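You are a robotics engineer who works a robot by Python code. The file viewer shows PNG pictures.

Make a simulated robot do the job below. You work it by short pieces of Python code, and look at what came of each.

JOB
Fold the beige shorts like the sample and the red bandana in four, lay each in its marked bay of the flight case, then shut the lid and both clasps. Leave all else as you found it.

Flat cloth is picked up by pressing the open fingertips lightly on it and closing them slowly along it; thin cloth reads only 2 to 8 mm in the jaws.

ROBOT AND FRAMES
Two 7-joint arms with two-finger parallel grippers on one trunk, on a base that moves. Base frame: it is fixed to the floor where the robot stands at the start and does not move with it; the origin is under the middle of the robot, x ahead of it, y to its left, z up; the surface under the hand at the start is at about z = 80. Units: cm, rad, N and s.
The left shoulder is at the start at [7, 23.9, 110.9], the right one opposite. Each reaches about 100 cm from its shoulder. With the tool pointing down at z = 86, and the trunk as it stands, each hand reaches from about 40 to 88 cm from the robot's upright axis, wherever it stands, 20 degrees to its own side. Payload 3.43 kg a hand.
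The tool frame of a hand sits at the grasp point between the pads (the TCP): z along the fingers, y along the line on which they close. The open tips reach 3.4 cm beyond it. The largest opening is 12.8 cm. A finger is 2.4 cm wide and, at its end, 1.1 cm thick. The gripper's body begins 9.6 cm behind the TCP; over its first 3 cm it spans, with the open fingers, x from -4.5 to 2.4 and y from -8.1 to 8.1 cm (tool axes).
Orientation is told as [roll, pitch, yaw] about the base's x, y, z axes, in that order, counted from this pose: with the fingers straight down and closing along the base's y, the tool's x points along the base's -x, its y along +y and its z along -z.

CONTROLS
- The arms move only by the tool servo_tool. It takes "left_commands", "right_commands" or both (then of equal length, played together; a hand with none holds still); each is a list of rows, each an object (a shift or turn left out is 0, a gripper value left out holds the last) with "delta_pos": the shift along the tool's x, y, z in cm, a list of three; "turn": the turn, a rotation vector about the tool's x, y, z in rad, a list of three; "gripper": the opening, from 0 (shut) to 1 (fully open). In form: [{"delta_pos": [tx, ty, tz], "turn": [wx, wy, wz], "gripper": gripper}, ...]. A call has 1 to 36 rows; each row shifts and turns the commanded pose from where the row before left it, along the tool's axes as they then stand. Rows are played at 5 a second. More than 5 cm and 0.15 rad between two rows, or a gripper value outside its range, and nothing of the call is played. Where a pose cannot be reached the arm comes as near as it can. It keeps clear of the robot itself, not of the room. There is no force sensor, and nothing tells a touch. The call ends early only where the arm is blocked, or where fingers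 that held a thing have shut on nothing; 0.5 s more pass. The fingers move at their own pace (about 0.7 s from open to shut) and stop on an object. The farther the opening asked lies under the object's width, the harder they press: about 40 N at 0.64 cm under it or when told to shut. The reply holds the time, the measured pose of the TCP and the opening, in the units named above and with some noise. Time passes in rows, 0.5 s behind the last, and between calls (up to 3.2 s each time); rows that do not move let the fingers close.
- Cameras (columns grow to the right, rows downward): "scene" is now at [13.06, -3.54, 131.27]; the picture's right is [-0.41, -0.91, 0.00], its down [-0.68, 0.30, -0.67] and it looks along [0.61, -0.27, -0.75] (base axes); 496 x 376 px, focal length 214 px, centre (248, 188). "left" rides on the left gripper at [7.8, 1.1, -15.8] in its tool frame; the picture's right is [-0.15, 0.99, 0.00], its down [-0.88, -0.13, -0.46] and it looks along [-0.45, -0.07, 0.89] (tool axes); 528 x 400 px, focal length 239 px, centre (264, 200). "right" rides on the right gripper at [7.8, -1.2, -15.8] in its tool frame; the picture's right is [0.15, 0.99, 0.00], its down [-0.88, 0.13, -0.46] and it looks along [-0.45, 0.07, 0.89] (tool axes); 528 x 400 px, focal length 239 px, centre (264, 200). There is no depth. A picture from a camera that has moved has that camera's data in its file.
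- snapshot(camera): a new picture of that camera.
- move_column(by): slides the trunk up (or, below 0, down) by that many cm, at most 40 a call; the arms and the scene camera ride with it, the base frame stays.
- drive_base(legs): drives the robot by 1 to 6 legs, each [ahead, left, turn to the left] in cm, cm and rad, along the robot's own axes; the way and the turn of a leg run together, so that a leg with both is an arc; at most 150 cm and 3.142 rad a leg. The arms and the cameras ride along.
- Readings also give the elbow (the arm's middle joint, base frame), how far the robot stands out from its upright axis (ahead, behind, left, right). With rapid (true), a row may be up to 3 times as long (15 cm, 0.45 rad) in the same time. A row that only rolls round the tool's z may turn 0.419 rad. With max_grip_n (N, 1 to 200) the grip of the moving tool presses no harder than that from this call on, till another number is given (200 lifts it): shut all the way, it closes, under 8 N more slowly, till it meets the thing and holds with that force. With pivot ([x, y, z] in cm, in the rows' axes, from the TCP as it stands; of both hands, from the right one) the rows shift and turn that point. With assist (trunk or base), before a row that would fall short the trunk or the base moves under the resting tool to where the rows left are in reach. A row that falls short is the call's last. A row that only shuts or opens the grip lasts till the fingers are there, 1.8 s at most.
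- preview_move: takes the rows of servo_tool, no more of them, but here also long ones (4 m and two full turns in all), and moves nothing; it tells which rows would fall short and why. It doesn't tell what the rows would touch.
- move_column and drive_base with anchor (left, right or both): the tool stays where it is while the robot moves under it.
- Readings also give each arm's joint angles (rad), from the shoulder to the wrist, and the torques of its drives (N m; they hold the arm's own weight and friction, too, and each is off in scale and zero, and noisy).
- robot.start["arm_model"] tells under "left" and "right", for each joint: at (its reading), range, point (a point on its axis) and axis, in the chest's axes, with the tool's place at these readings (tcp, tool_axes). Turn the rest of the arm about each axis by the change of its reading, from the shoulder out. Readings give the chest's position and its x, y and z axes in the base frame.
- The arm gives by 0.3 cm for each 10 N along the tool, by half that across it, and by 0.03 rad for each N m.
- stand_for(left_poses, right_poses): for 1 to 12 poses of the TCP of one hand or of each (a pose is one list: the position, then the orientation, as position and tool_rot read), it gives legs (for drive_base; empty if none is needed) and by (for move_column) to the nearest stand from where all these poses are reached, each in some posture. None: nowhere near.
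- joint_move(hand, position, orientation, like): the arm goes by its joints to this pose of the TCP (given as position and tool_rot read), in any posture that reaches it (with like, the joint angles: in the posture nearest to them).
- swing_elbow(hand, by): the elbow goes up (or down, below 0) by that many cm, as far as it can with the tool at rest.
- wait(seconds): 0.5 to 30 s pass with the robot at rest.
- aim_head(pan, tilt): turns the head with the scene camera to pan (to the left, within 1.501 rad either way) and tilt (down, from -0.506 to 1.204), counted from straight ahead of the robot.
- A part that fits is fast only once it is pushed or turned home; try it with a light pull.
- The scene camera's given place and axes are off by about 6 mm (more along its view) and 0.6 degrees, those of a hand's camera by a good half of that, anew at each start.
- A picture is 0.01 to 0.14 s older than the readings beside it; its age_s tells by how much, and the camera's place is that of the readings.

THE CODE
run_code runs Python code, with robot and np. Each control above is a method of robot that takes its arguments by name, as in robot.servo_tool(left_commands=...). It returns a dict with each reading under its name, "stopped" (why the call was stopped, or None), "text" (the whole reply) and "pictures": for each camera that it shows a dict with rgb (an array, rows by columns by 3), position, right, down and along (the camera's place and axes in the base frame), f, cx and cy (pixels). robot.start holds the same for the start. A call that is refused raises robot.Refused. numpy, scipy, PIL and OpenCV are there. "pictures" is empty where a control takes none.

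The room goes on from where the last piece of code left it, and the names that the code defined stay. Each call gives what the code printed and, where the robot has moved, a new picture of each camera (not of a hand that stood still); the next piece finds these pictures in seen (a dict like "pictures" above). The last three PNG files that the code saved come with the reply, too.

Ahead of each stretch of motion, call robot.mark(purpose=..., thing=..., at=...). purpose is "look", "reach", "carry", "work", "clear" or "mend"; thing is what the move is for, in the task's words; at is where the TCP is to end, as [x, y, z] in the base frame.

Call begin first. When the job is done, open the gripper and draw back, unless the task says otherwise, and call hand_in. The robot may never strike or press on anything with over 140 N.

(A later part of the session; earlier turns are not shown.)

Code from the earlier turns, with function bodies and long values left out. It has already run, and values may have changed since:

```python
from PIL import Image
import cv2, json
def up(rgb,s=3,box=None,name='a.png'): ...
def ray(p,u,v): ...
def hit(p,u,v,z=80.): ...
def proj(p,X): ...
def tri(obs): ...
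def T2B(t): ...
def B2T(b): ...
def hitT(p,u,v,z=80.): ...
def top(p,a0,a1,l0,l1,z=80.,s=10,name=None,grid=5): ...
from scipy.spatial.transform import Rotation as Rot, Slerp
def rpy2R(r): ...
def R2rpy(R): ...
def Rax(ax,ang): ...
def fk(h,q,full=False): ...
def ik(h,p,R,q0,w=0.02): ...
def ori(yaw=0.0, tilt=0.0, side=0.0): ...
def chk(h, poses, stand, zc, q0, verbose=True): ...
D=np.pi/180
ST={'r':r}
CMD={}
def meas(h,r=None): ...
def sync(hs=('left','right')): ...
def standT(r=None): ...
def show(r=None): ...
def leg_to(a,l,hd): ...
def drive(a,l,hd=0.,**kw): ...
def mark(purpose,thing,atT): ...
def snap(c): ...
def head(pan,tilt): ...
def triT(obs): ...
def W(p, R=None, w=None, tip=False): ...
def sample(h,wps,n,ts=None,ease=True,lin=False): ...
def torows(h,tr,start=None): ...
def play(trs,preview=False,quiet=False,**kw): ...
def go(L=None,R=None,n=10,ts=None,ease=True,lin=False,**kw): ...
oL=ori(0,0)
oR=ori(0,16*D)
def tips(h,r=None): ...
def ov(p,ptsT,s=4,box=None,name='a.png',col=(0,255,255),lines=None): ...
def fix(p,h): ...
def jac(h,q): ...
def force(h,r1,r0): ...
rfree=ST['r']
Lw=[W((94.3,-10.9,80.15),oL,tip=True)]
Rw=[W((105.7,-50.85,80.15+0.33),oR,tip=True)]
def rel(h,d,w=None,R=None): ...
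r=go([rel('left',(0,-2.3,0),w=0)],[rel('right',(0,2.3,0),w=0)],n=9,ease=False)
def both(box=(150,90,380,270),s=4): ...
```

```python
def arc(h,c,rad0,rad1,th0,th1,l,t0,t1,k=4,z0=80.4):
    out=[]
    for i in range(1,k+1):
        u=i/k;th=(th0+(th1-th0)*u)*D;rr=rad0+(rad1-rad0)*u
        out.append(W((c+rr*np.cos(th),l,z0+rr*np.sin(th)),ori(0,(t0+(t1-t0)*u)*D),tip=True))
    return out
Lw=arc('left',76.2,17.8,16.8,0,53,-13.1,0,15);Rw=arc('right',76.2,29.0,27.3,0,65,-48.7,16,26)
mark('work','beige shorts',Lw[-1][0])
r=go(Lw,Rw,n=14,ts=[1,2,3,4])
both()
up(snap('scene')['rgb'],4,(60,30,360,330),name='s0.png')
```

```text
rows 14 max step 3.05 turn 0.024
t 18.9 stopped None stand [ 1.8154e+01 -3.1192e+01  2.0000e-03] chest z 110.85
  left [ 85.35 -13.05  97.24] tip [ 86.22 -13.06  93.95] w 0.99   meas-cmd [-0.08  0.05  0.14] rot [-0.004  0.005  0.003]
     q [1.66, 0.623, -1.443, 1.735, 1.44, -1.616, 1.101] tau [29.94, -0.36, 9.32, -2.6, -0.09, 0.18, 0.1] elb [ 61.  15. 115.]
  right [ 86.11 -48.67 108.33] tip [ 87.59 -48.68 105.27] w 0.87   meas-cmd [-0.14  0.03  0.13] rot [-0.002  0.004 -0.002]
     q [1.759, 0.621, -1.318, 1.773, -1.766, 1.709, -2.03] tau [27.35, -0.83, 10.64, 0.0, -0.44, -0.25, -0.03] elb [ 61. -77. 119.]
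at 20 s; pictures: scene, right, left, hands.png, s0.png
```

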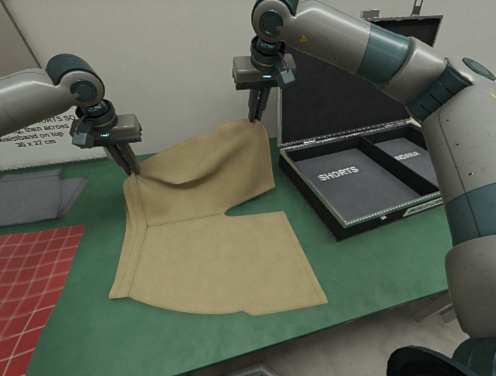

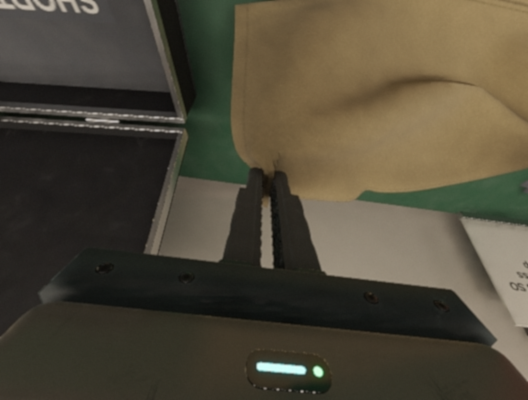

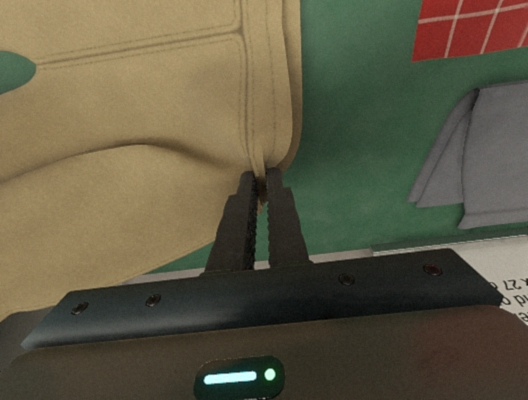

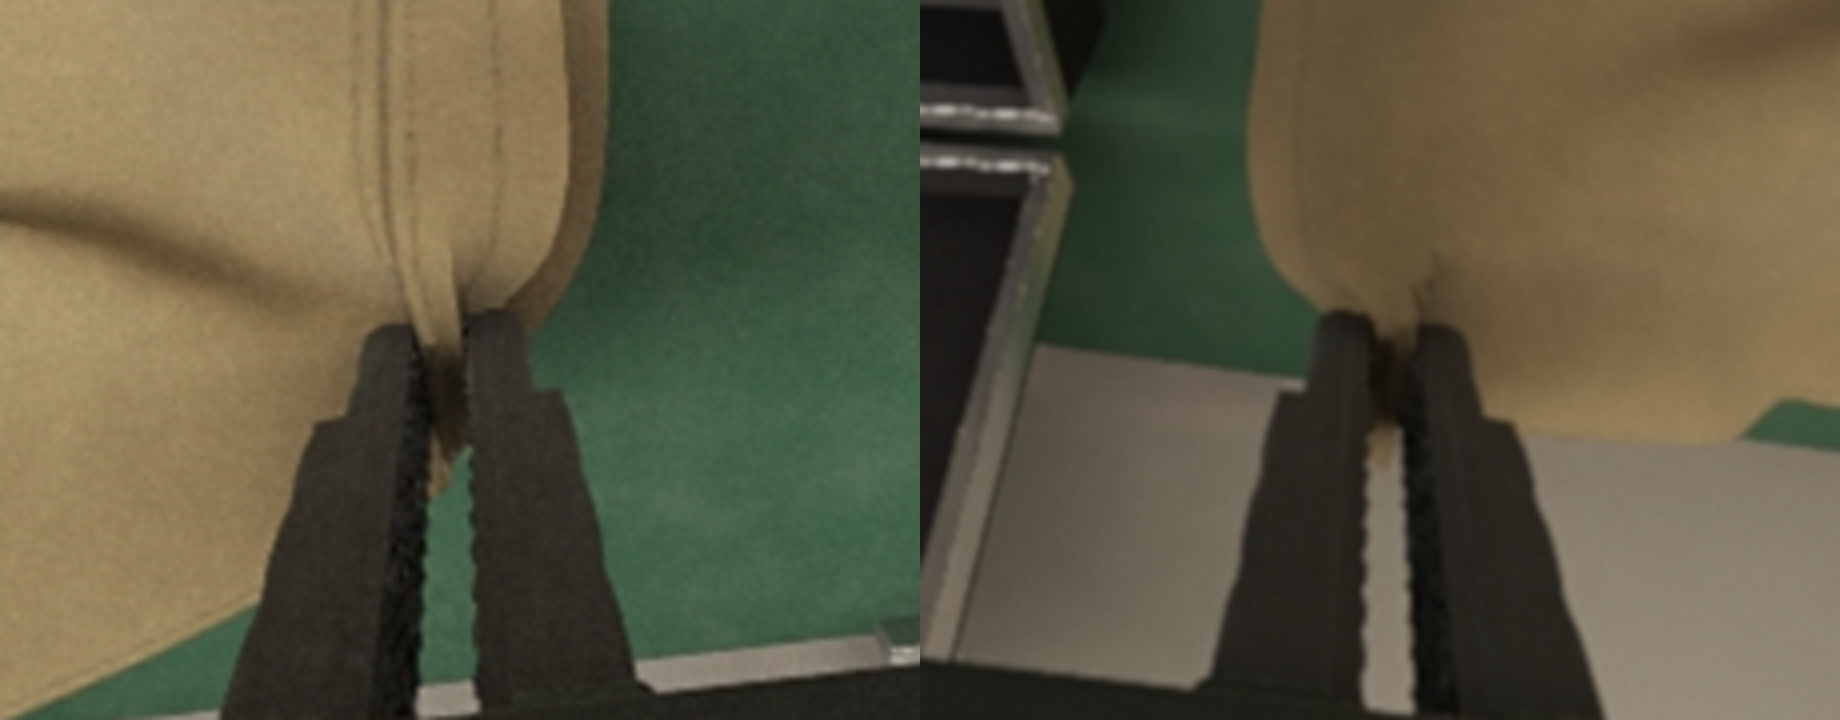

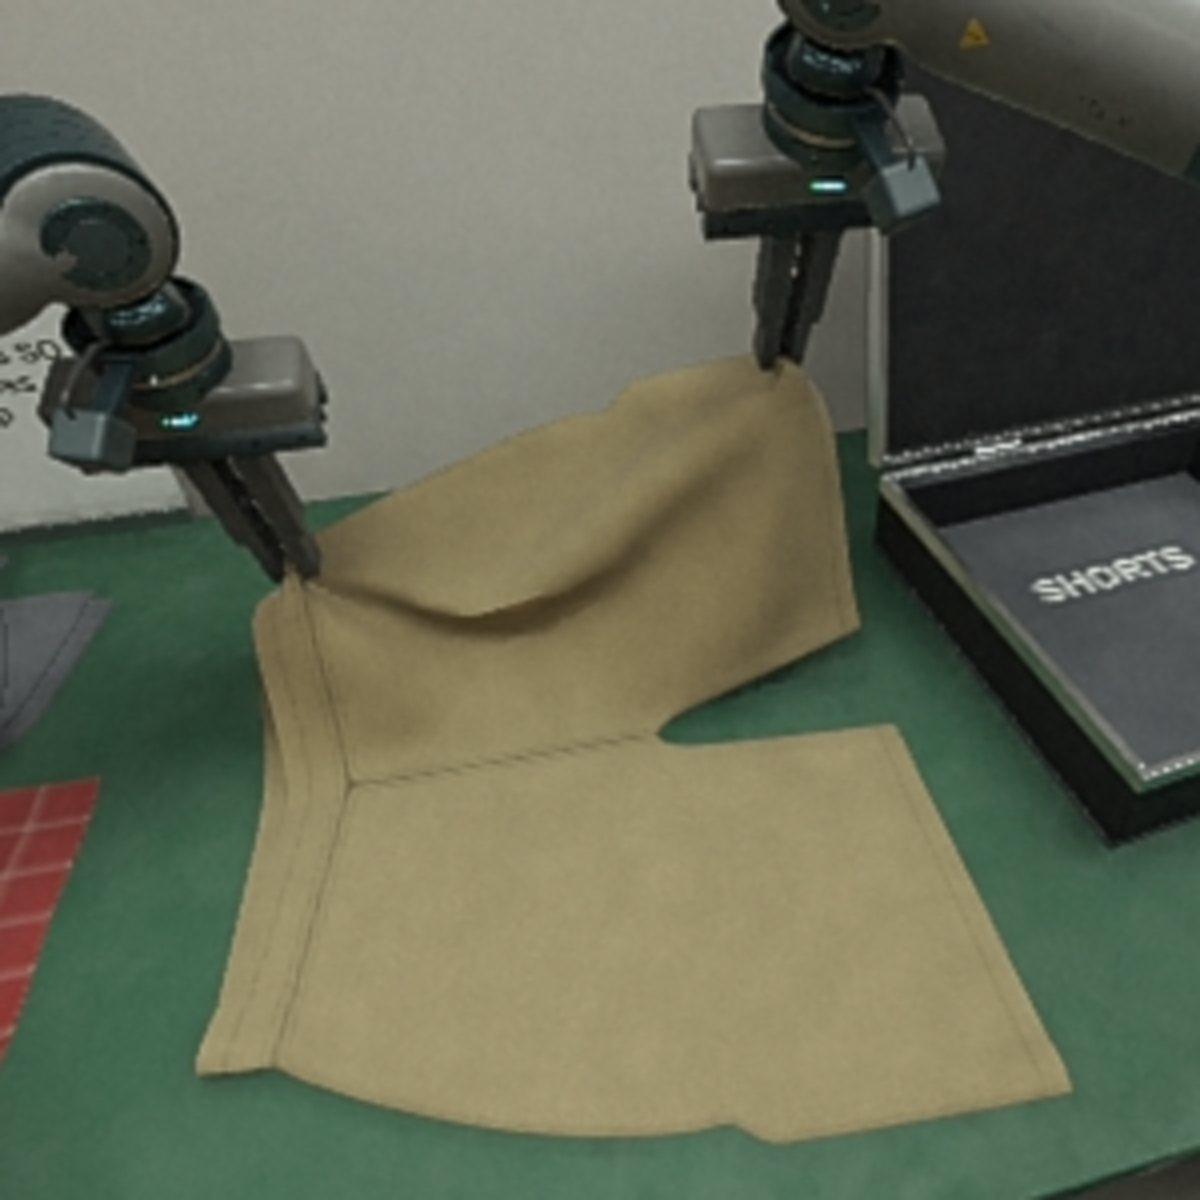

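```python
qL=r['left_joint angles'];qR=r['right_joint angles']
for a_st in (-3,-9,-14):
    print(a_st)
    pl=[W((65,-12.5,93.5),ori(0,30*D),tip=True),W((60,-12.5,88),ori(0,50*D),tip=True),W((56.5,-12.5,83),ori(0,65*D),tip=True)]
    pr=[W((66,-49.5,105),ori(0,35*D),tip=True),W((53,-49.5,96),ori(0,50*D),tip=True),W((45,-49.5,83),ori(0,65*D),tip=True)]
    chk('left',[w[:2] for w in pl],(a_st,-31.2,0),111,qL);chk('right',[w[:2] for w in pr],(a_st,-31.2,0),111,qR)
```

```text
-3
left [ 63. -12.  96.] err 0.00 [ 1.61  0.72 -1.46  1.98  1.16 -1.52  1.25] elbow [ 39.  18. 113.]
left [ 57. -12.  90.] err 0.00 [ 1.39  0.8  -1.55  2.37  0.54 -1.58  1.55] elbow [ 36.  21. 105.]
left [ 53. -12.  84.] err 0.00 [ 1.16  0.8  -1.72  2.46 -0.08 -1.66  1.67] elbow [33. 21. 98.]
right [ 64. -50. 108.] err 0.00 [ 1.72  0.68 -1.33  1.93 -1.92  1.64 -1.94] elbow [ 39. -80. 117.]
right [ 50. -50.  98.] err 2.54 [ 1.45  0.75 -1.31  2.49 -2.32  1.83 -1.58] elbow [ 38. -82. 108.]
right [ 42. -50.  84.] err 7.92 [ 1.67  0.16 -2.55  2.49 -2.84  1.99 -0.48] elbow [ 47. -60. 113.]
-9
left [ 63. -12.  96.] err 0.00 [ 1.61  0.65 -1.48  1.77  1.16 -1.45  1.12] elbow [ 34.  16. 113.]
left [ 57. -12.  90.] err 0.00 [ 1.39  0.77 -1.53  2.18  0.56 -1.45  1.46] elbow [ 31.  20. 105.]
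left [ 53. -12.  84.] err 0.00 [ 1.17  0.79 -1.65  2.3  -0.01 -1.51  1.62] elbow [28. 21. 98.]
right [ 64. -50. 108.] err 0.00 [ 1.72  0.62 -1.35  1.73 -1.95  1.57 -2.07] elbow [ 34. -78. 117.]
right [ 50. -50.  98.] err 0.00 [ 1.49  0.78 -1.4   2.4  -2.4   1.69 -1.63] elbow [ 31. -83. 109.]
right [ 42. -50.  84.] err 4.42 [ 1.78  0.23 -2.55  2.49 -2.84  1.85 -0.53] elbow [ 40. -63. 117.]
-14
left [ 63. -12.  96.] err 0.00 [ 1.62  0.59 -1.49  1.58  1.17 -1.39  1.01] elbow [ 31.  14. 113.]
left [ 57. -12.  90.] err 0.00 [ 1.4   0.73 -1.51  2.02  0.58 -1.36  1.38] elbow [ 27.  19. 106.]
left [ 53. -12.  84.] err 0.00 [ 1.18  0.77 -1.59  2.16  0.03 -1.39  1.58] elbow [24. 20. 98.]
right [ 64. -50. 108.] err 0.00 [ 1.72  0.56 -1.37  1.54 -1.96  1.51 -2.19] elbow [ 31. -75. 117.]
right [ 50. -50.  98.] err 0.00 [ 1.49  0.76 -1.4   2.25 -2.41  1.59 -1.72] elbow [ 26. -82. 109.]
right [ 42. -50.  84.] err 3.36 [ 1.87  0.3  -2.55  2.46 -2.84  1.7  -0.59] elbow [ 34. -66. 121.]
at 20 s; pictures: none, as the robot has not moved
```

```python
mark('work','beige shorts',CMD['left'][0]+np.array([-21,0,0]))
r=drive(-2.9,-31.2,0.002)
both()
up(snap('scene')['rgb'],4,(60,30,360,330),name='s0.png')
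```

```text
t 22.4 stopped None stand [-2.6940e+00 -3.1096e+01  4.0000e-03] chest z 110.85
  left [ 64.46 -13.16  97.22] tip [ 65.34 -13.16  93.93] w 0.99   meas-cmd [0. 0. 0.] rot [0. 0. 0.]
     q [1.66, 0.621, -1.445, 1.738, 1.435, -1.616, 1.103] tau [29.71, 0.58, 9.78, -2.04, -0.18, 0.1, 0.07] elb [ 41.  15. 115.]
  right [ 65.21 -48.67 108.33] tip [ 66.7  -48.68 105.27] w 0.87   meas-cmd [0. 0. 0.] rot [0. 0. 0.]
     q [1.759, 0.623, -1.318, 1.777, -1.768, 1.707, -2.026] tau [26.88, -0.17, 10.59, 0.02, -0.43, -0.31, -0.03] elb [ 40. -77. 119.]
at 23 s; pictures: scene, right, left, hands.png, s0.png
```

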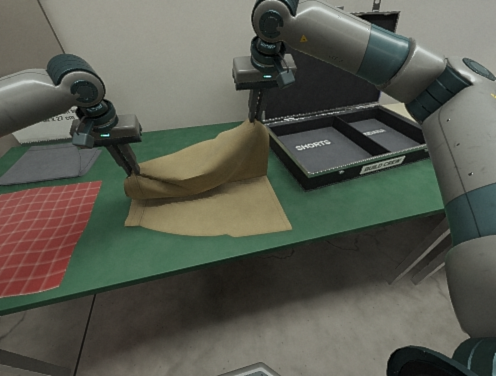

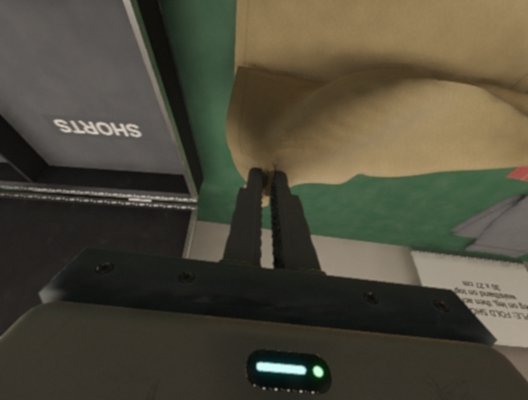

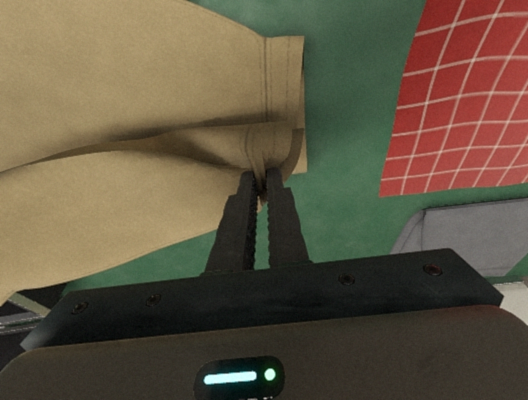

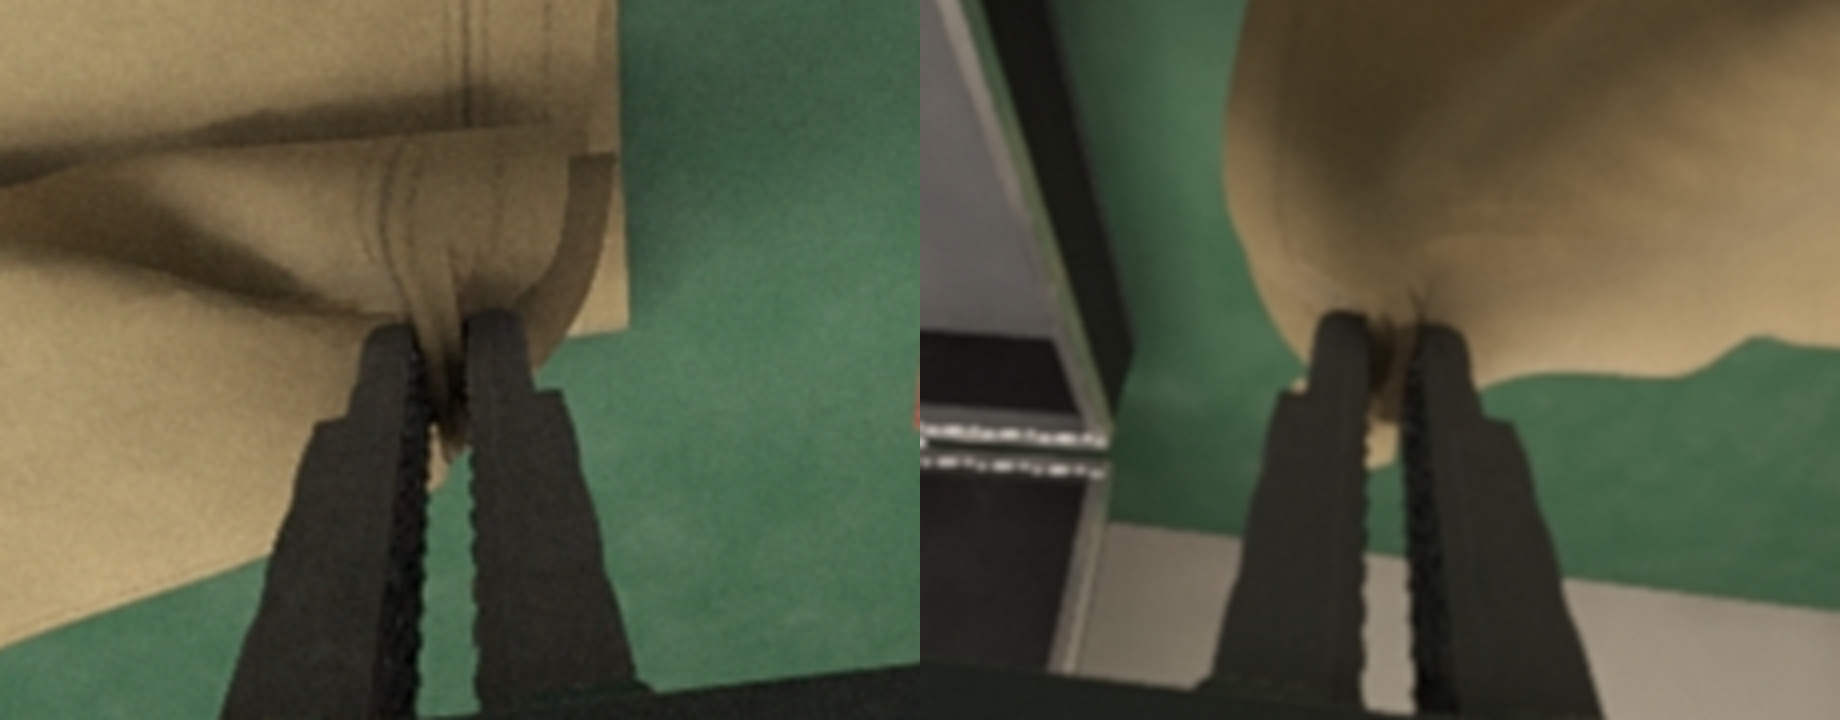

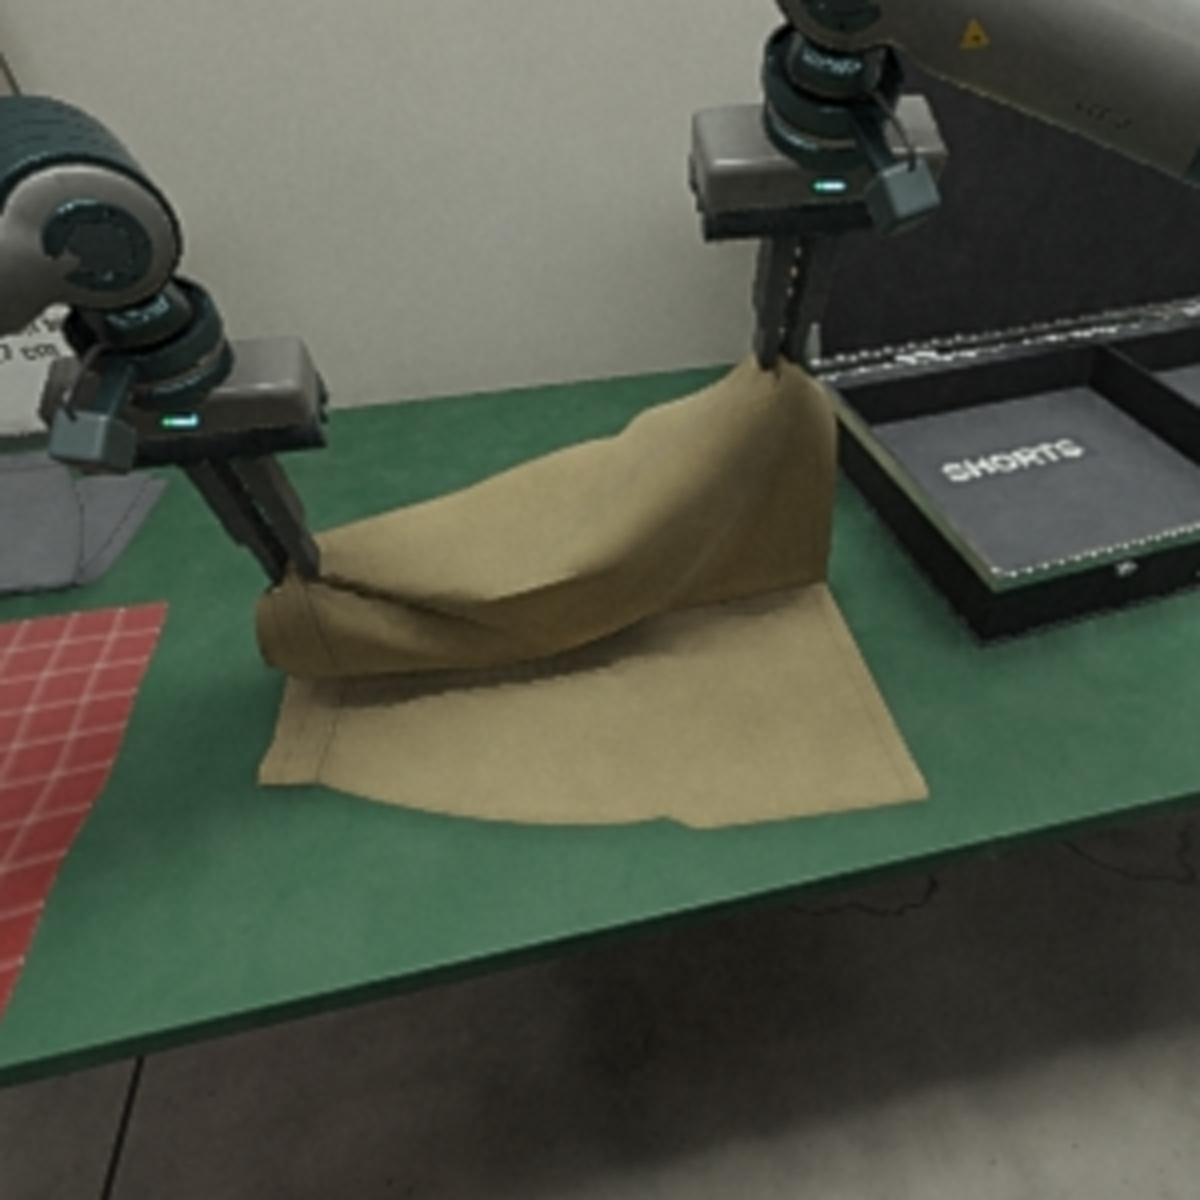

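```python
s5=seen['scene'];L5=fix(seen['left'],'left');R5=fix(seen['right'],'right')
print('waist near',hitT(s5,125.2,225.5,80.5),hitT(L5,304,36,80.8),'hem near',hitT(s5,292,229,80.4))
print('waist fold',hitT(L5,307,172,80.4))
def ikbest(h,p,R,stand,zc,q0,n=12):
    Rc=Rax([0,0,1],stand[2]);c=np.array([stand[0],stand[1],zc])+Rc@np.array([0.58,-0.2,0]);best=[]
    rng=np.random.default_rng(0)
    for k in range(n):
        q,e=ik(h,Rc.T@(np.array(p)-c),Rc.T@R,np.array(q0)+(rng.normal(0,.5,7) if k else 0),w=0.02)
        if e<0.1: best.append((np.linalg.norm(q-q0),q,Rc@fk(h,q,True)[2][3]+c))
    best.sort(key=lambda x:x[0]);return best
qR=np.array(r['right_joint angles'])
for a_st in(-2.7,-10,-15):
  for tilt,yaw in((50,0),(60,0),(65,15),(70,0),(80,0)):
    Rr=Rax([0,0,1],yaw*D)@ori(0,tilt*D);w=W((46,-49.5,84),Rr,tip=True)
    b=ikbest('right',w[0],Rr,(a_st,-31.1,0),111,qR,5)
    print(a_st,tilt,yaw,(np.round(b[0][1],2),np.round(b[0][2])) if b else None)
```

```text
waist near [57.7 -7.6 80.5] [57.2 -7.1 80.8] hem near [ 44.4 -54.9  80.4]
waist fold [74.7 -7.  80.4]
-2.7 50 0 None
-2.7 60 0 None
-2.7 65 15 None
-2.7 70 0 None
-2.7 80 0 None
-10 50 0 None
-10 60 0 None
-10 65 15 None
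-10 70 0 None
-10 80 0 None
-15 50 0 (array([ 1.29,  0.79, -1.58,  2.4 , -2.73,  1.6 , -1.55]), array([ 23., -83., 102.]))
-15 60 0 None
-15 65 15 None
-15 70 0 None
-15 80 0 None
at 23 s; pictures: none, as the robot has not moved
```

```python
import time
t0=time.time()
for zc in(111,98,88):
 for a_st in(-2.7,-12,-20):
  for tilt in(45,60,75):
    Rr=ori(0,tilt*D);w=W((46,-49.5,84),Rr,tip=True)
    b=ikbest('right',w[0],Rr,(a_st,-31.1,0),zc,np.array([0.9,0.6,-0.8,2.2,-2.3,1.4,-1.8]),2)
    print(zc,a_st,tilt,(np.round(b[0][1],2),np.round(b[0][2])) if b else None)
print(time.time()-t0)
```

```text
111 -2.7 45 None
111 -2.7 60 None
111 -2.7 75 None
111 -12 45 (array([ 0.97,  0.74, -1.15,  2.45, -2.67,  1.8 , -1.8 ]), array([ 24., -82.,  93.]))
111 -12 60 None
111 -12 75 None
111 -20 45 (array([ 0.99,  0.7 , -1.09,  2.21, -2.64,  1.65, -1.94]), array([ 17., -80.,  93.]))
111 -20 60 None
111 -20 75 None
98 -2.7 45 None
98 -2.7 60 None
98 -2.7 75 None
98 -12 45 (array([ 1.24,  0.68, -0.98,  2.47, -2.3 ,  1.99, -1.78]), array([ 29., -80.,  89.]))
98 -12 60 None
98 -12 75 None
98 -20 45 (array([ 1.27,  0.68, -1.03,  2.23, -2.36,  1.81, -1.93]), array([ 21., -80.,  89.]))
98 -20 60 (array([ 1.16,  0.72, -1.09,  2.37, -2.72,  1.74, -1.89]), array([ 19., -81.,  86.]))
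98 -20 75 None
88 -2.7 45 None
88 -2.7 60 None
88 -2.7 75 None
88 -12 45 (array([ 1.54,  0.68, -0.99,  2.38, -2.02,  1.99, -1.73]), array([ 30., -80.,  89.]))
88 -12 60 None
88 -12 75 None
88 -20 45 (array([ 1.45,  0.64, -0.95,  2.15, -2.17,  1.91, -1.96]), array([ 23., -78.,  86.]))
88 -20 60 (array([ 1.32,  0.65, -0.93,  2.33, -2.5 ,  1.88, -1.96]), array([ 22., -79.,  81.]))
88 -20 75 (array([ 1.48,  0.78, -1.36,  2.45, -2.82,  1.7 , -1.68]), array([ 20., -83.,  86.]))
3.0553770065307617
at 23 s; pictures: none, as the robot has not moved
```

```python
mark('work','beige shorts',CMD['left'][0])
r=drive(-15,-31.1,0.004,anchor='both')
Lw=[W((61.5,-12.6,91),ori(0,35*D),tip=True),W((58.6,-12.2,87.5),ori(0,53*D),tip=True),W((57.2,-12.0,84.8),ori(0,68*D),tip=True)]
Rw=[W((57.5,-49.3,100),ori(0,35*D),tip=True),W((50.0,-49.7,92),ori(0,44*D),tip=True),W((46.2,-50.0,84.8),ori(0,50*D),tip=True)]
pv=go(Lw,Rw,n=15,ts=[1,2,2.8],preview=True)
```

```text
t 26.4 stopped None stand [-1.4916e+01 -3.0985e+01 -1.0000e-03] chest z 110.83
  left [ 64.6  -13.33  97.12] tip [ 65.47 -13.33  93.83] w 0.99   meas-cmd [0. 0. 0.] rot [0. 0. 0.]
     q [1.656, 0.428, -1.457, 1.21, 1.405, -1.55, 0.771] tau [34.47, 0.88, 8.69, -1.22, -0.2, 0.08, 0.11] elb [ 32.   8. 115.]
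  right [ 65.34 -48.75 108.26] tip [ 66.82 -48.76 105.2 ] w 0.87   meas-cmd [0. 0. 0.] rot [0. 0. 0.]
     q [1.752, 0.452, -1.354, 1.285, -1.836, 1.59, -2.337] tau [31.75, 0.75, 10.23, 1.42, -0.34, -0.32, -0.01] elb [ 31. -71. 119.]
rows 15 max step 2.84 turn 0.084
every row is in reach
at 27 s; pictures: scene
```

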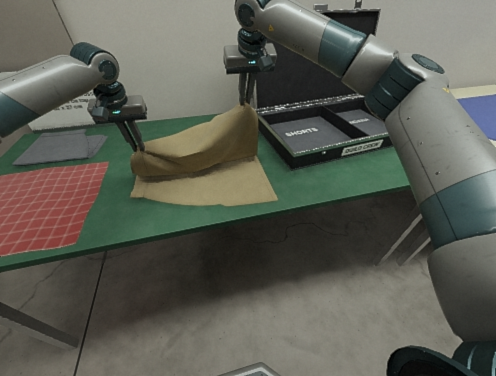

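```python
Lw=[W((62.5,-12.7,91),ori(0,35*D),tip=True),W((60.4,-12.3,88),ori(0,53*D),tip=True),W((59.2,-12.0,85.3),ori(0,68*D),tip=True)]
Rw=[W((58,-49.3,100),ori(0,35*D),tip=True),W((51.3,-49.7,92.5),ori(0,44*D),tip=True),W((47.8,-50.0,85.3),ori(0,50*D),tip=True)]
mark('work','beige shorts',Lw[-1][0])
r=go(Lw,Rw,n=15,ts=[1,2,2.8])
both()
up(snap('scene')['rgb'],6,(100,110,320,250),name='s0.png')
```

```text
rows 15 max step 2.58 turn 0.084
t 30.0 stopped None stand [-1.4906e+01 -3.0981e+01 -1.0000e-03] chest z 110.94
  left [ 55.95 -12.04  86.6 ] tip [ 59.1  -12.04  85.32] w 0.99   meas-cmd [-0.1  -0.04  0.03] rot [ 0.003  0.002 -0.001]
     q [1.255, 0.754, -1.618, 2.093, 0.035, -1.337, 1.593] tau [24.97, 3.96, 9.2, -0.49, -1.13, -0.86, 0.22] elb [ 24.  20. 100.]
  right [ 45.15 -49.96  87.52] tip [ 47.75 -49.94  85.34] w 0.87   meas-cmd [-0.05  0.04  0.03] rot [ 0.003 -0.     0.005]
     q [1.337, 0.81, -1.566, 2.368, -2.676, 1.559, -1.58] tau [20.64, 3.99, 8.8, 3.22, -0.67, 0.56, -0.03] elb [ 23. -84. 104.]
at 30 s; pictures: scene, right, left, hands.png, s0.png
```

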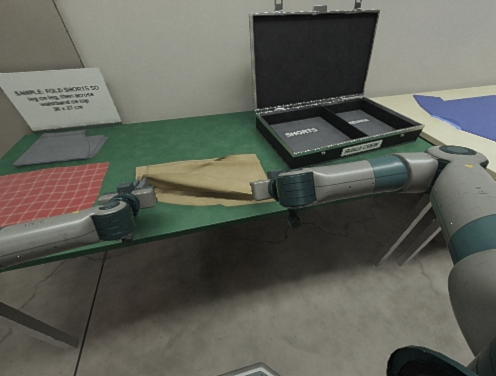

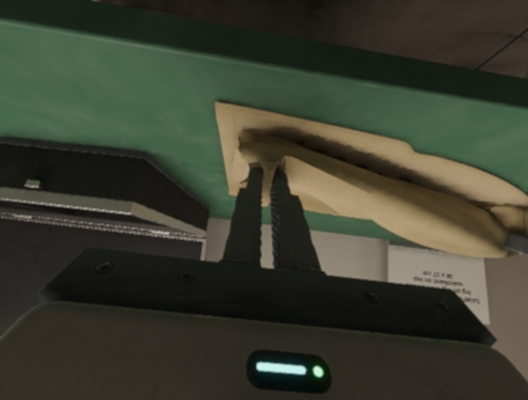

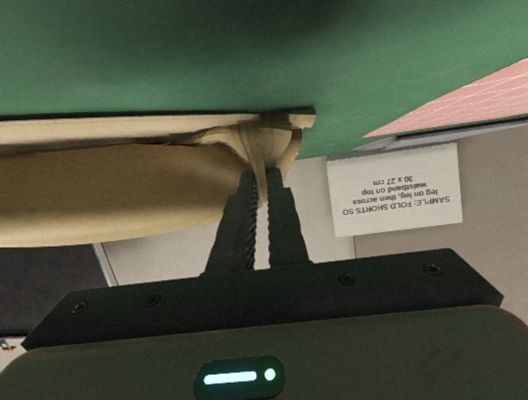

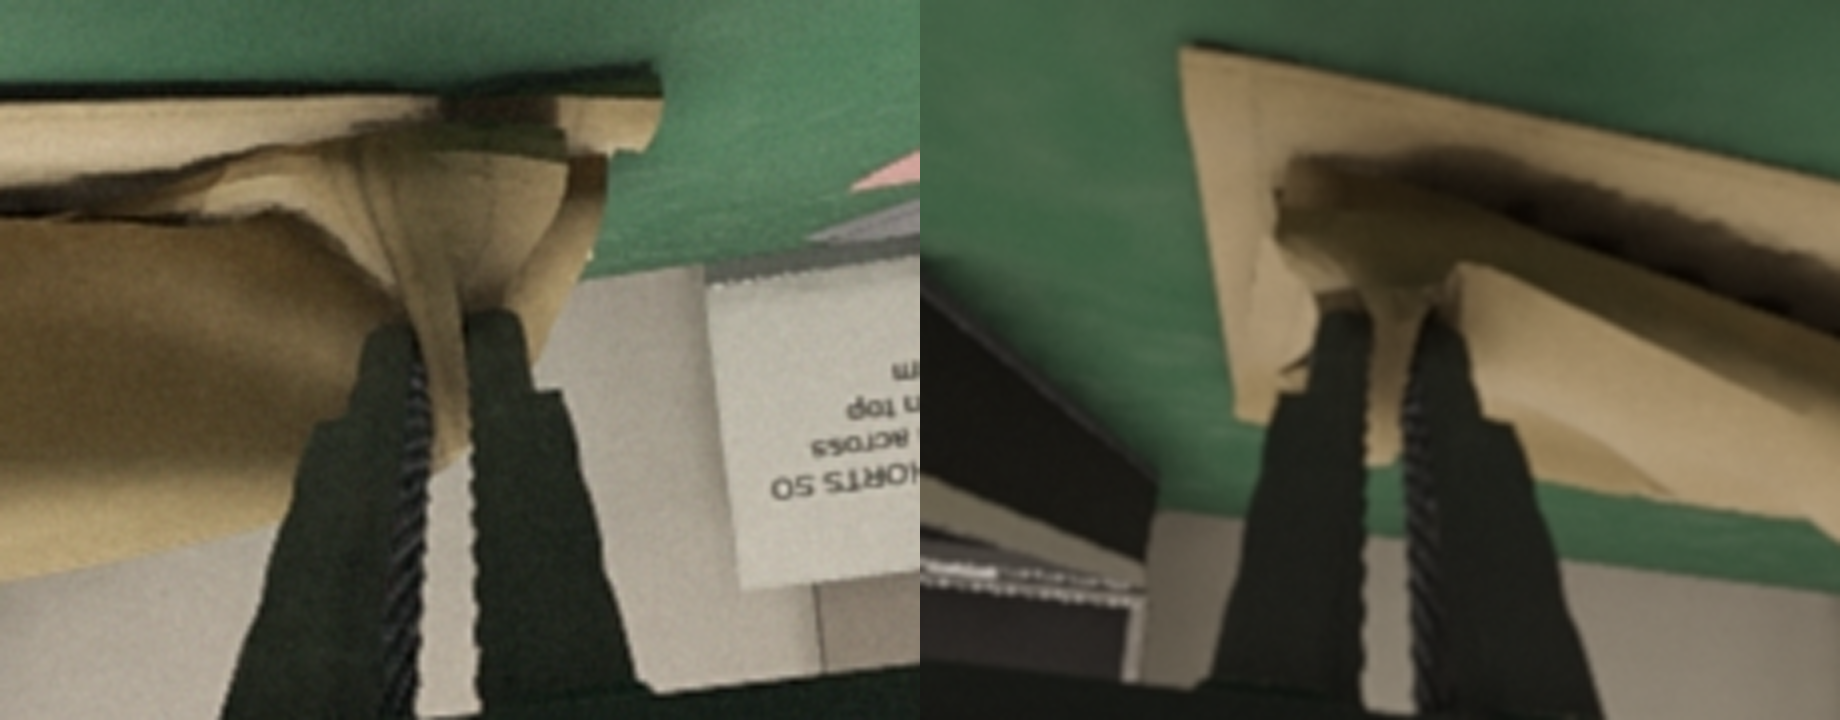

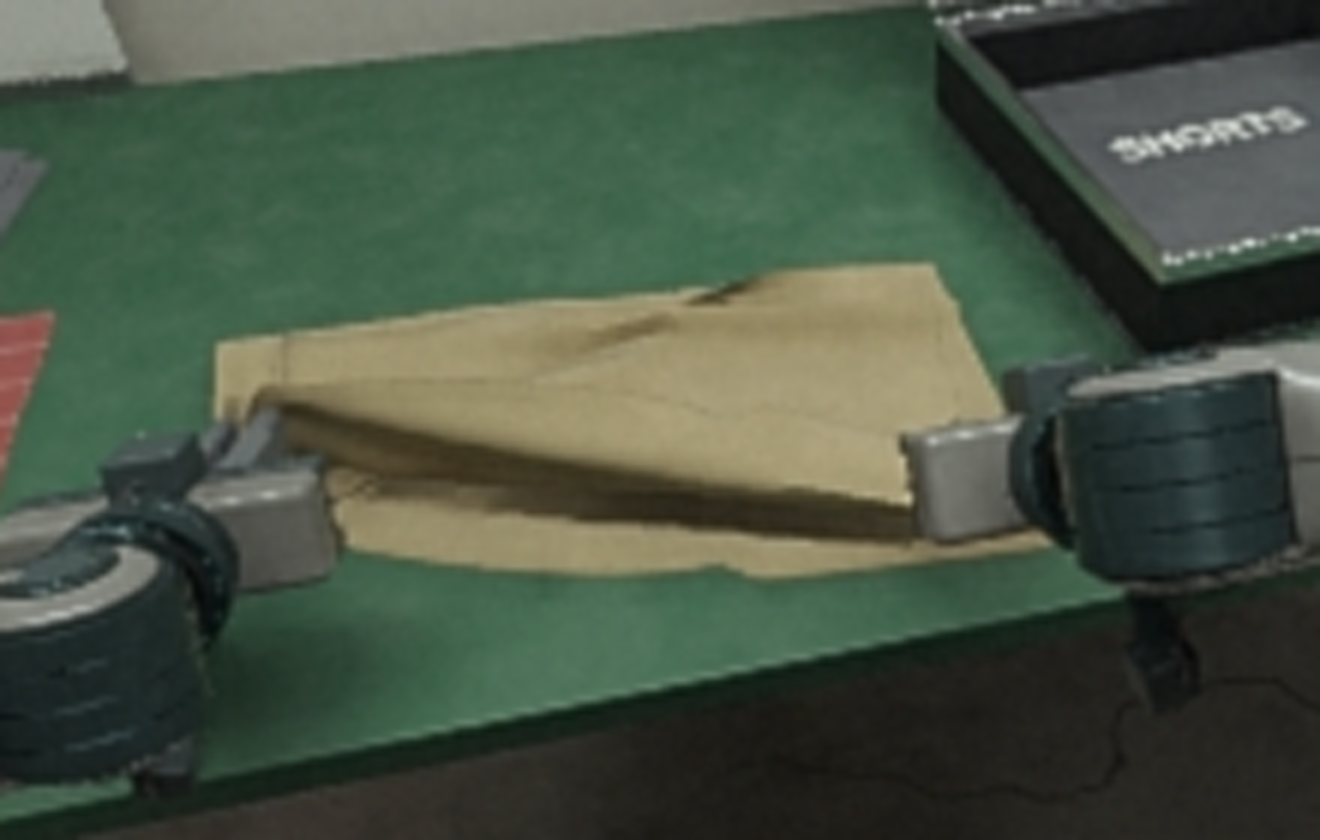

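```python
s6=seen['scene'];L6=fix(seen['left'],'left');R6=fix(seen['right'],'right')
def rot180(p,s,box,name):
    x0,y0,x1,y1=box
    im=cv2.resize(np.ascontiguousarray(p['rgb'][y0:y1,x0:x1]),None,fx=s,fy=s,interpolation=cv2.INTER_CUBIC)[::-1,::-1]
    Image.fromarray(np.ascontiguousarray(im)).save(name)
print('hem near',hitT(R6,216,101,80.3),'step near',hitT(R6,413,145,80.3),hitT(s6,100+725/6,110+567/6,80.3))
print('top step',triT([(R6,372,219),(s6,100+720/6,110+415/6)]))
print('fold at waist',hitT(s6,100+218/6,110+343/6,82),'inner hem top',hitT(s6,100+934/6,110+264/6,80.8),'crotch',hitT(s6,100+700/6,110+290/6,81.5))
rot180(R6,4,(190,70,528,290),'s0.png');rot180(L6,4,(0,80,340,290),'s1.png')
```

```text
hem near [ 44.7 -54.8  80.3] step near [ 46.6 -37.2  80.3] [ 47.  -36.4  80.3]
top step (array([ 52.8, -37.6,  86.2]), [[np.float64(0.4), np.float64(-0.3)], [np.float64(0.1), np.float64(-0.1)]])
fold at waist [72.4 -8.2 82. ] inner hem top [ 71.4 -55.1  80.8] crotch [ 71.3 -38.7  81.5]
at 30 s; pictures: s0.png, s1.png
```

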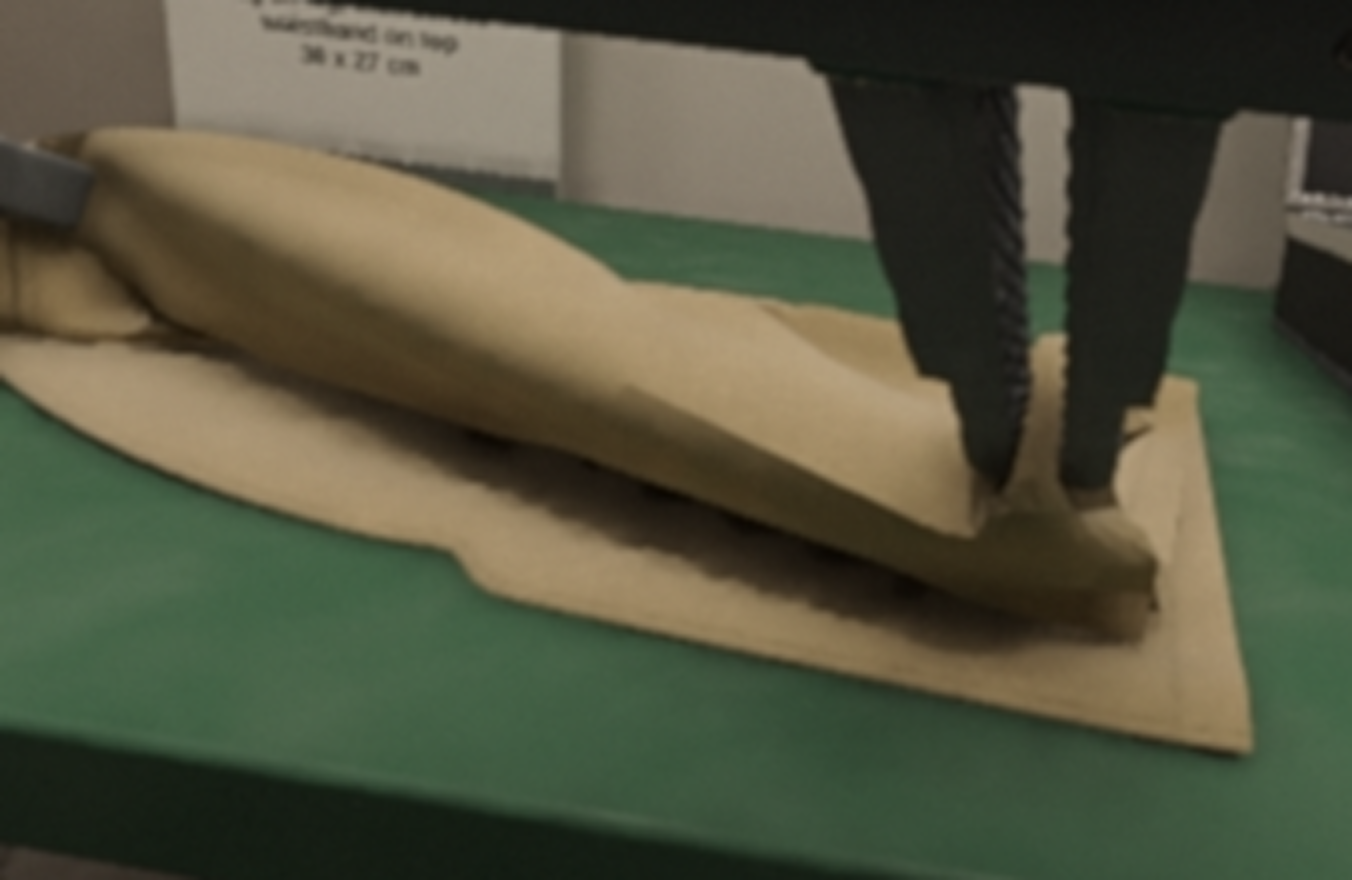

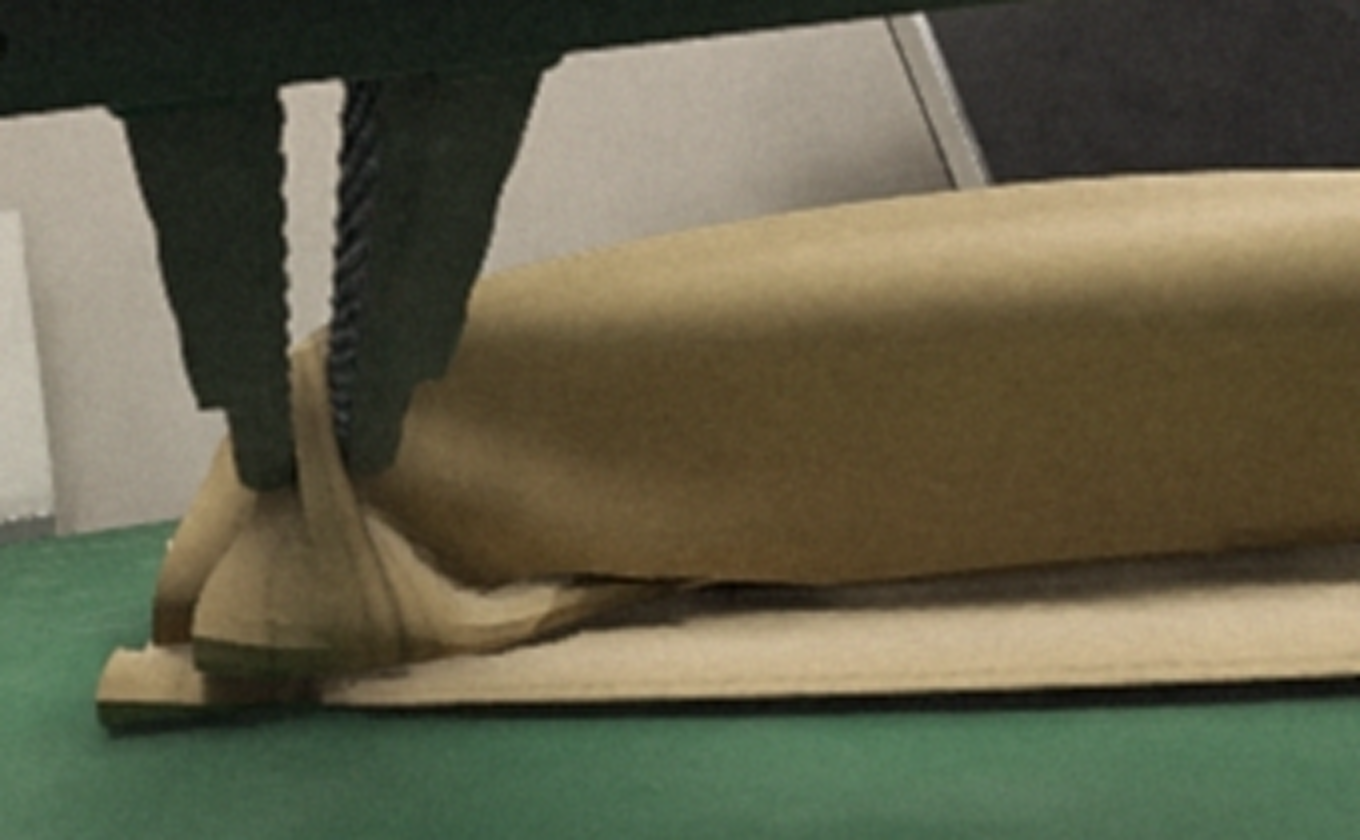

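```python
print('waist near corner',hitT(L6,315,112,80.6))
def sim2d(x,path,Lb=2.3,mu=0.6,ds=0.8,steps=250,nb=None):
    # x: Nx2 chain (a,z); the last two nodes are held. path: list of (a,z,tab angle)
    N=len(x);x=x.copy();v=np.zeros_like(x);g=981.;dt=0.0004;B=Lb**3*g;ks=3.0e6/1.0
    D2=np.zeros((N-2,N))
    for i in range(N-2): D2[i,i:i+3]=[1,-2,1]
    K=B/ds**4*D2.T@D2;out=[]
    for k in range(len(path)-1):
        for j in range(steps*4):
            u=min(1,(j+1)/(steps*3));h=np.array(path[k])*(1-u)+np.array(path[k+1])*u if path[k+1] is not None else None
            f=-K@x;f[:,1]-=g
            e=x[1:]-x[:-1];n=np.linalg.norm(e,axis=1,keepdims=True);t=ks*(n-ds)*e/n
            f[:-1]+=t;f[1:]-=t
            v=(v+dt*f)*(1-dt*12)
            ia=np.argmax(x[:,0]);fl=np.where(np.arange(N)>ia+1,0.5,0.)
            pen=(x[:,1]+dt*v[:,1]<fl);dv=np.where(pen,np.minimum((fl-x[:,1])/dt,5)-v[:,1],0);dv=np.maximum(dv,0)
            v[:,1]+=dv;v[:,0]-=np.sign(v[:,0])*np.minimum(abs(v[:,0]),mu*dv)
            x+=dt*v
            if h is not None:
                d=np.array([np.cos(h[2]*D),np.sin(h[2]*D)])
                x[-1]=h[:2]+d*ds/2;x[-2]=h[:2]-d*ds/2;v[-2:]=0
        out.append(x.copy())
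    return out
def draw2d(sets,name):
    im=np.full((330*len(sets),1000,3),255,np.uint8)
    for k,outs in enumerate(sets):
        for a in range(40,111,5):
            cv2.line(im,(int((a-35)*12),330*k),(int((a-35)*12),330*k+320),(220,220,220),1);cv2.putText(im,str(a),(int((a-35)*12)-8,330*k+326),0,0.35,(0,0,0),1)
        for i,x in enumerate(outs):
            c=[(255,0,0),(0,150,0),(0,0,255),(200,120,0),(160,0,160),(0,150,150),(0,0,0)][i%7]
            cv2.polylines(im,[np.int32(np.c_[(x[:,0]-35)*12,330*k+310-x[:,1]*12])],False,c,1,cv2.LINE_AA)
    Image.fromarray(im).save(name)
t0=time.time();sets=[]
for Lb in(2.0,3.0):
    x=np.c_[np.arange(57.2,94.8,0.8),np.zeros(47)]
    x=np.c_[np.linspace(57.2,57.2+0.8*47,48),np.zeros(48)]
    path=[(94.4,0,0),(92,8,7),(86.2,13.5,15),(65.3,13.5,15),(60.4,7.7,53),(59.1,5,68)]
    o=sim2d(x,path,Lb);sets.append(o[1:]);print([round(q[:,0].max(),1) for q in o],[round(q[0,0],1) for q in o])
draw2d(sets,'sim.png');print(time.time()-t0)
```

```text
waist near corner [57.3 -7.2 80.6]
[np.float64(92.4), np.float64(86.6), np.float64(75.0), np.float64(74.2), np.float64(74.2)] [np.float64(57.4), np.float64(57.5), np.float64(57.4), np.float64(57.4), np.float64(57.4)]
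[np.float64(92.4), np.float64(86.6), np.float64(74.4), np.float64(73.5), np.float64(73.5)] [np.float64(57.3), np.float64(57.4), np.float64(57.3), np.float64(57.3), np.float64(57.3)]
0.42862725257873535
at 30 s; pictures: sim.png
```

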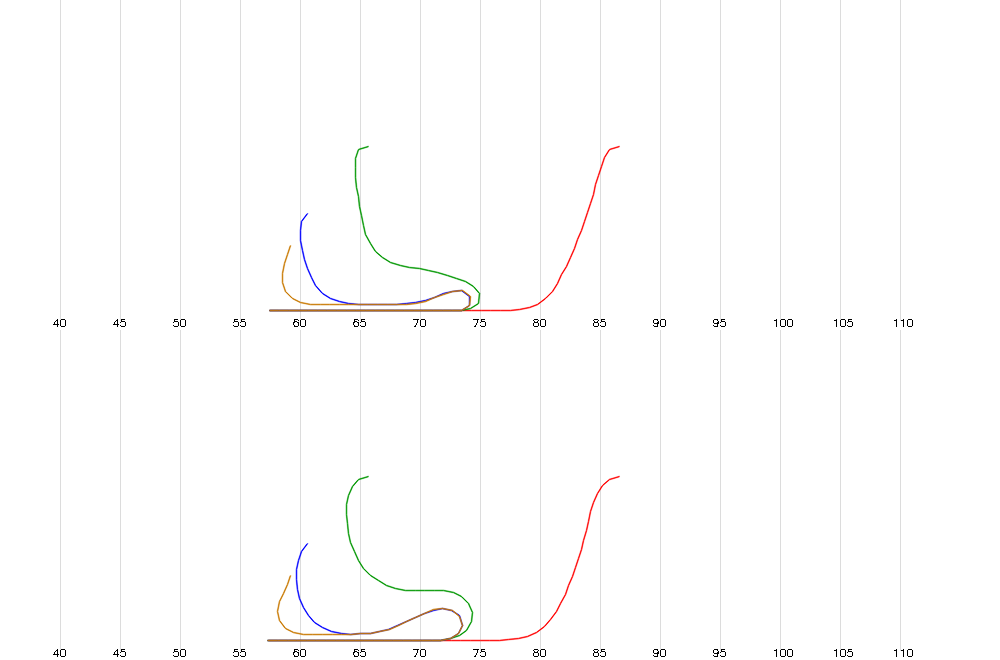

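```python
def sim2d(x,path,Lb=2.3,mu=0.6,ds=0.8,steps=400,th=0.5):
    N=len(x);x=x.copy();v=np.zeros_like(x);g=981.;dt=0.0004;B=Lb**3*g;ks=3.0e6
    D2=np.zeros((N-2,N))
    for i in range(N-2): D2[i,i:i+3]=[1,-2,1]
    K=B/ds**4*D2.T@D2;out=[]
    for k in range(len(path)-1):
        for j in range(steps*4):
            u=min(1,(j+1)/(steps*3));h=np.array(path[k])*(1-u)+np.array(path[k+1])*u if path[k+1] is not None else None
            f=-K@x;f[:,1]-=g
            e=x[1:]-x[:-1];n=np.linalg.norm(e,axis=1,keepdims=True);t=ks*(n-ds)*e/n
            f[:-1]+=t;f[1:]-=t
            v=(v+dt*f)*(1-dt*8)
            ia=np.argmax(x[:,0]);fl=np.where(np.arange(N)>ia+1,th,0.)
            pen=(x[:,1]+dt*v[:,1]<fl);dv=np.where(pen,np.minimum((fl-x[:,1])/dt,5)-v[:,1],0);dv=np.maximum(dv,0)
            v[:,1]+=dv;v[:,0]-=np.sign(v[:,0])*np.minimum(abs(v[:,0]),mu*dv)
            x+=dt*v
            if h is not None:
                d=np.array([np.cos(h[2]*D),np.sin(h[2]*D)])
                x[-1]=h[:2]+d*ds/2;x[-2]=h[:2]-d*ds/2;v[-2:]=0
        out.append(x.copy())
    return out
sets=[]
x=np.c_[np.linspace(57.2,57.2+0.8*47,48),np.zeros(48)]
path0=[(94.4,0,0),(92,8,7),(86.2,13.5,15),(65.3,13.5,15),(60.4,7.7,53),(59.1,5,68)]
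for Lb in (2.5,3.3):
  for extra in([None],[(68,13,90),(62.5,4.5,70),None],[(71,16,90),(70,11,85),(62.5,4.5,70),None]):
    o=sim2d(x,path0+extra,Lb);sets.append(o[4:]);print(Lb,extra,[round(float(q[:,0].max()),1) for q in o[4:]],np.round(o[-1][-1],1))
draw2d(sets[3:],'sim.png')
for tR in(80,95):
    Lw=[W((64,-12.2,91),ori(0,80*D),tip=True),W((71,-12.3,96.5),ori(0,95*D),tip=True)]
    Rw=[W((56,-49.7,97),ori(0,62*D),tip=True),W((68,-49.3,106),ori(0,tR*D),tip=True)]
    pv=go(Lw,Rw,n=12,ts=[1,2],preview=True)
```

```text
2.5 [None] [73.1, 73.0] [52.8  0.5]
2.5 [(68, 13, 90), (62.5, 4.5, 70), None] [73.1, 73.4, 73.6, 73.6] [53.7  0.5]
2.5 [(71, 16, 90), (70, 11, 85), (62.5, 4.5, 70), None] [73.1, 75.6, 78.7, 76.4, 76.5] [59.5  0.5]
3.3 [None] [73.3, 73.2] [53.6  0.5]
3.3 [(68, 13, 90), (62.5, 4.5, 70), None] [73.3, 75.9, 75.9, 75.8] [58.9  0.5]
3.3 [(71, 16, 90), (70, 11, 85), (62.5, 4.5, 70), None] [73.3, 77.8, 79.1, 76.0, 76.0] [59.4  0.5]
rows 12 max step 3.06 turn 0.067
right hand would fall short: row 11 (row 11: joint 3, 5 at its end (1 is at the shoulder); short by 0.8 cm and 0.035 rad; another posture of the arm reaches the last pose; with assist the robot looks for a place from which the rows are in reach)
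rows 12 max step 2.95 turn 0.123
right hand would fall short: row 8, 9, 10, 11, 12 (row 8: joint 5 at its end (1 is at the shoulder); short by 1.6 cm and 0.07 rad; another posture of the arm reaches the last pose; with assist the robot looks for a place from which the rows are in reach)
at 30 s; pictures: scene, sim.png
```

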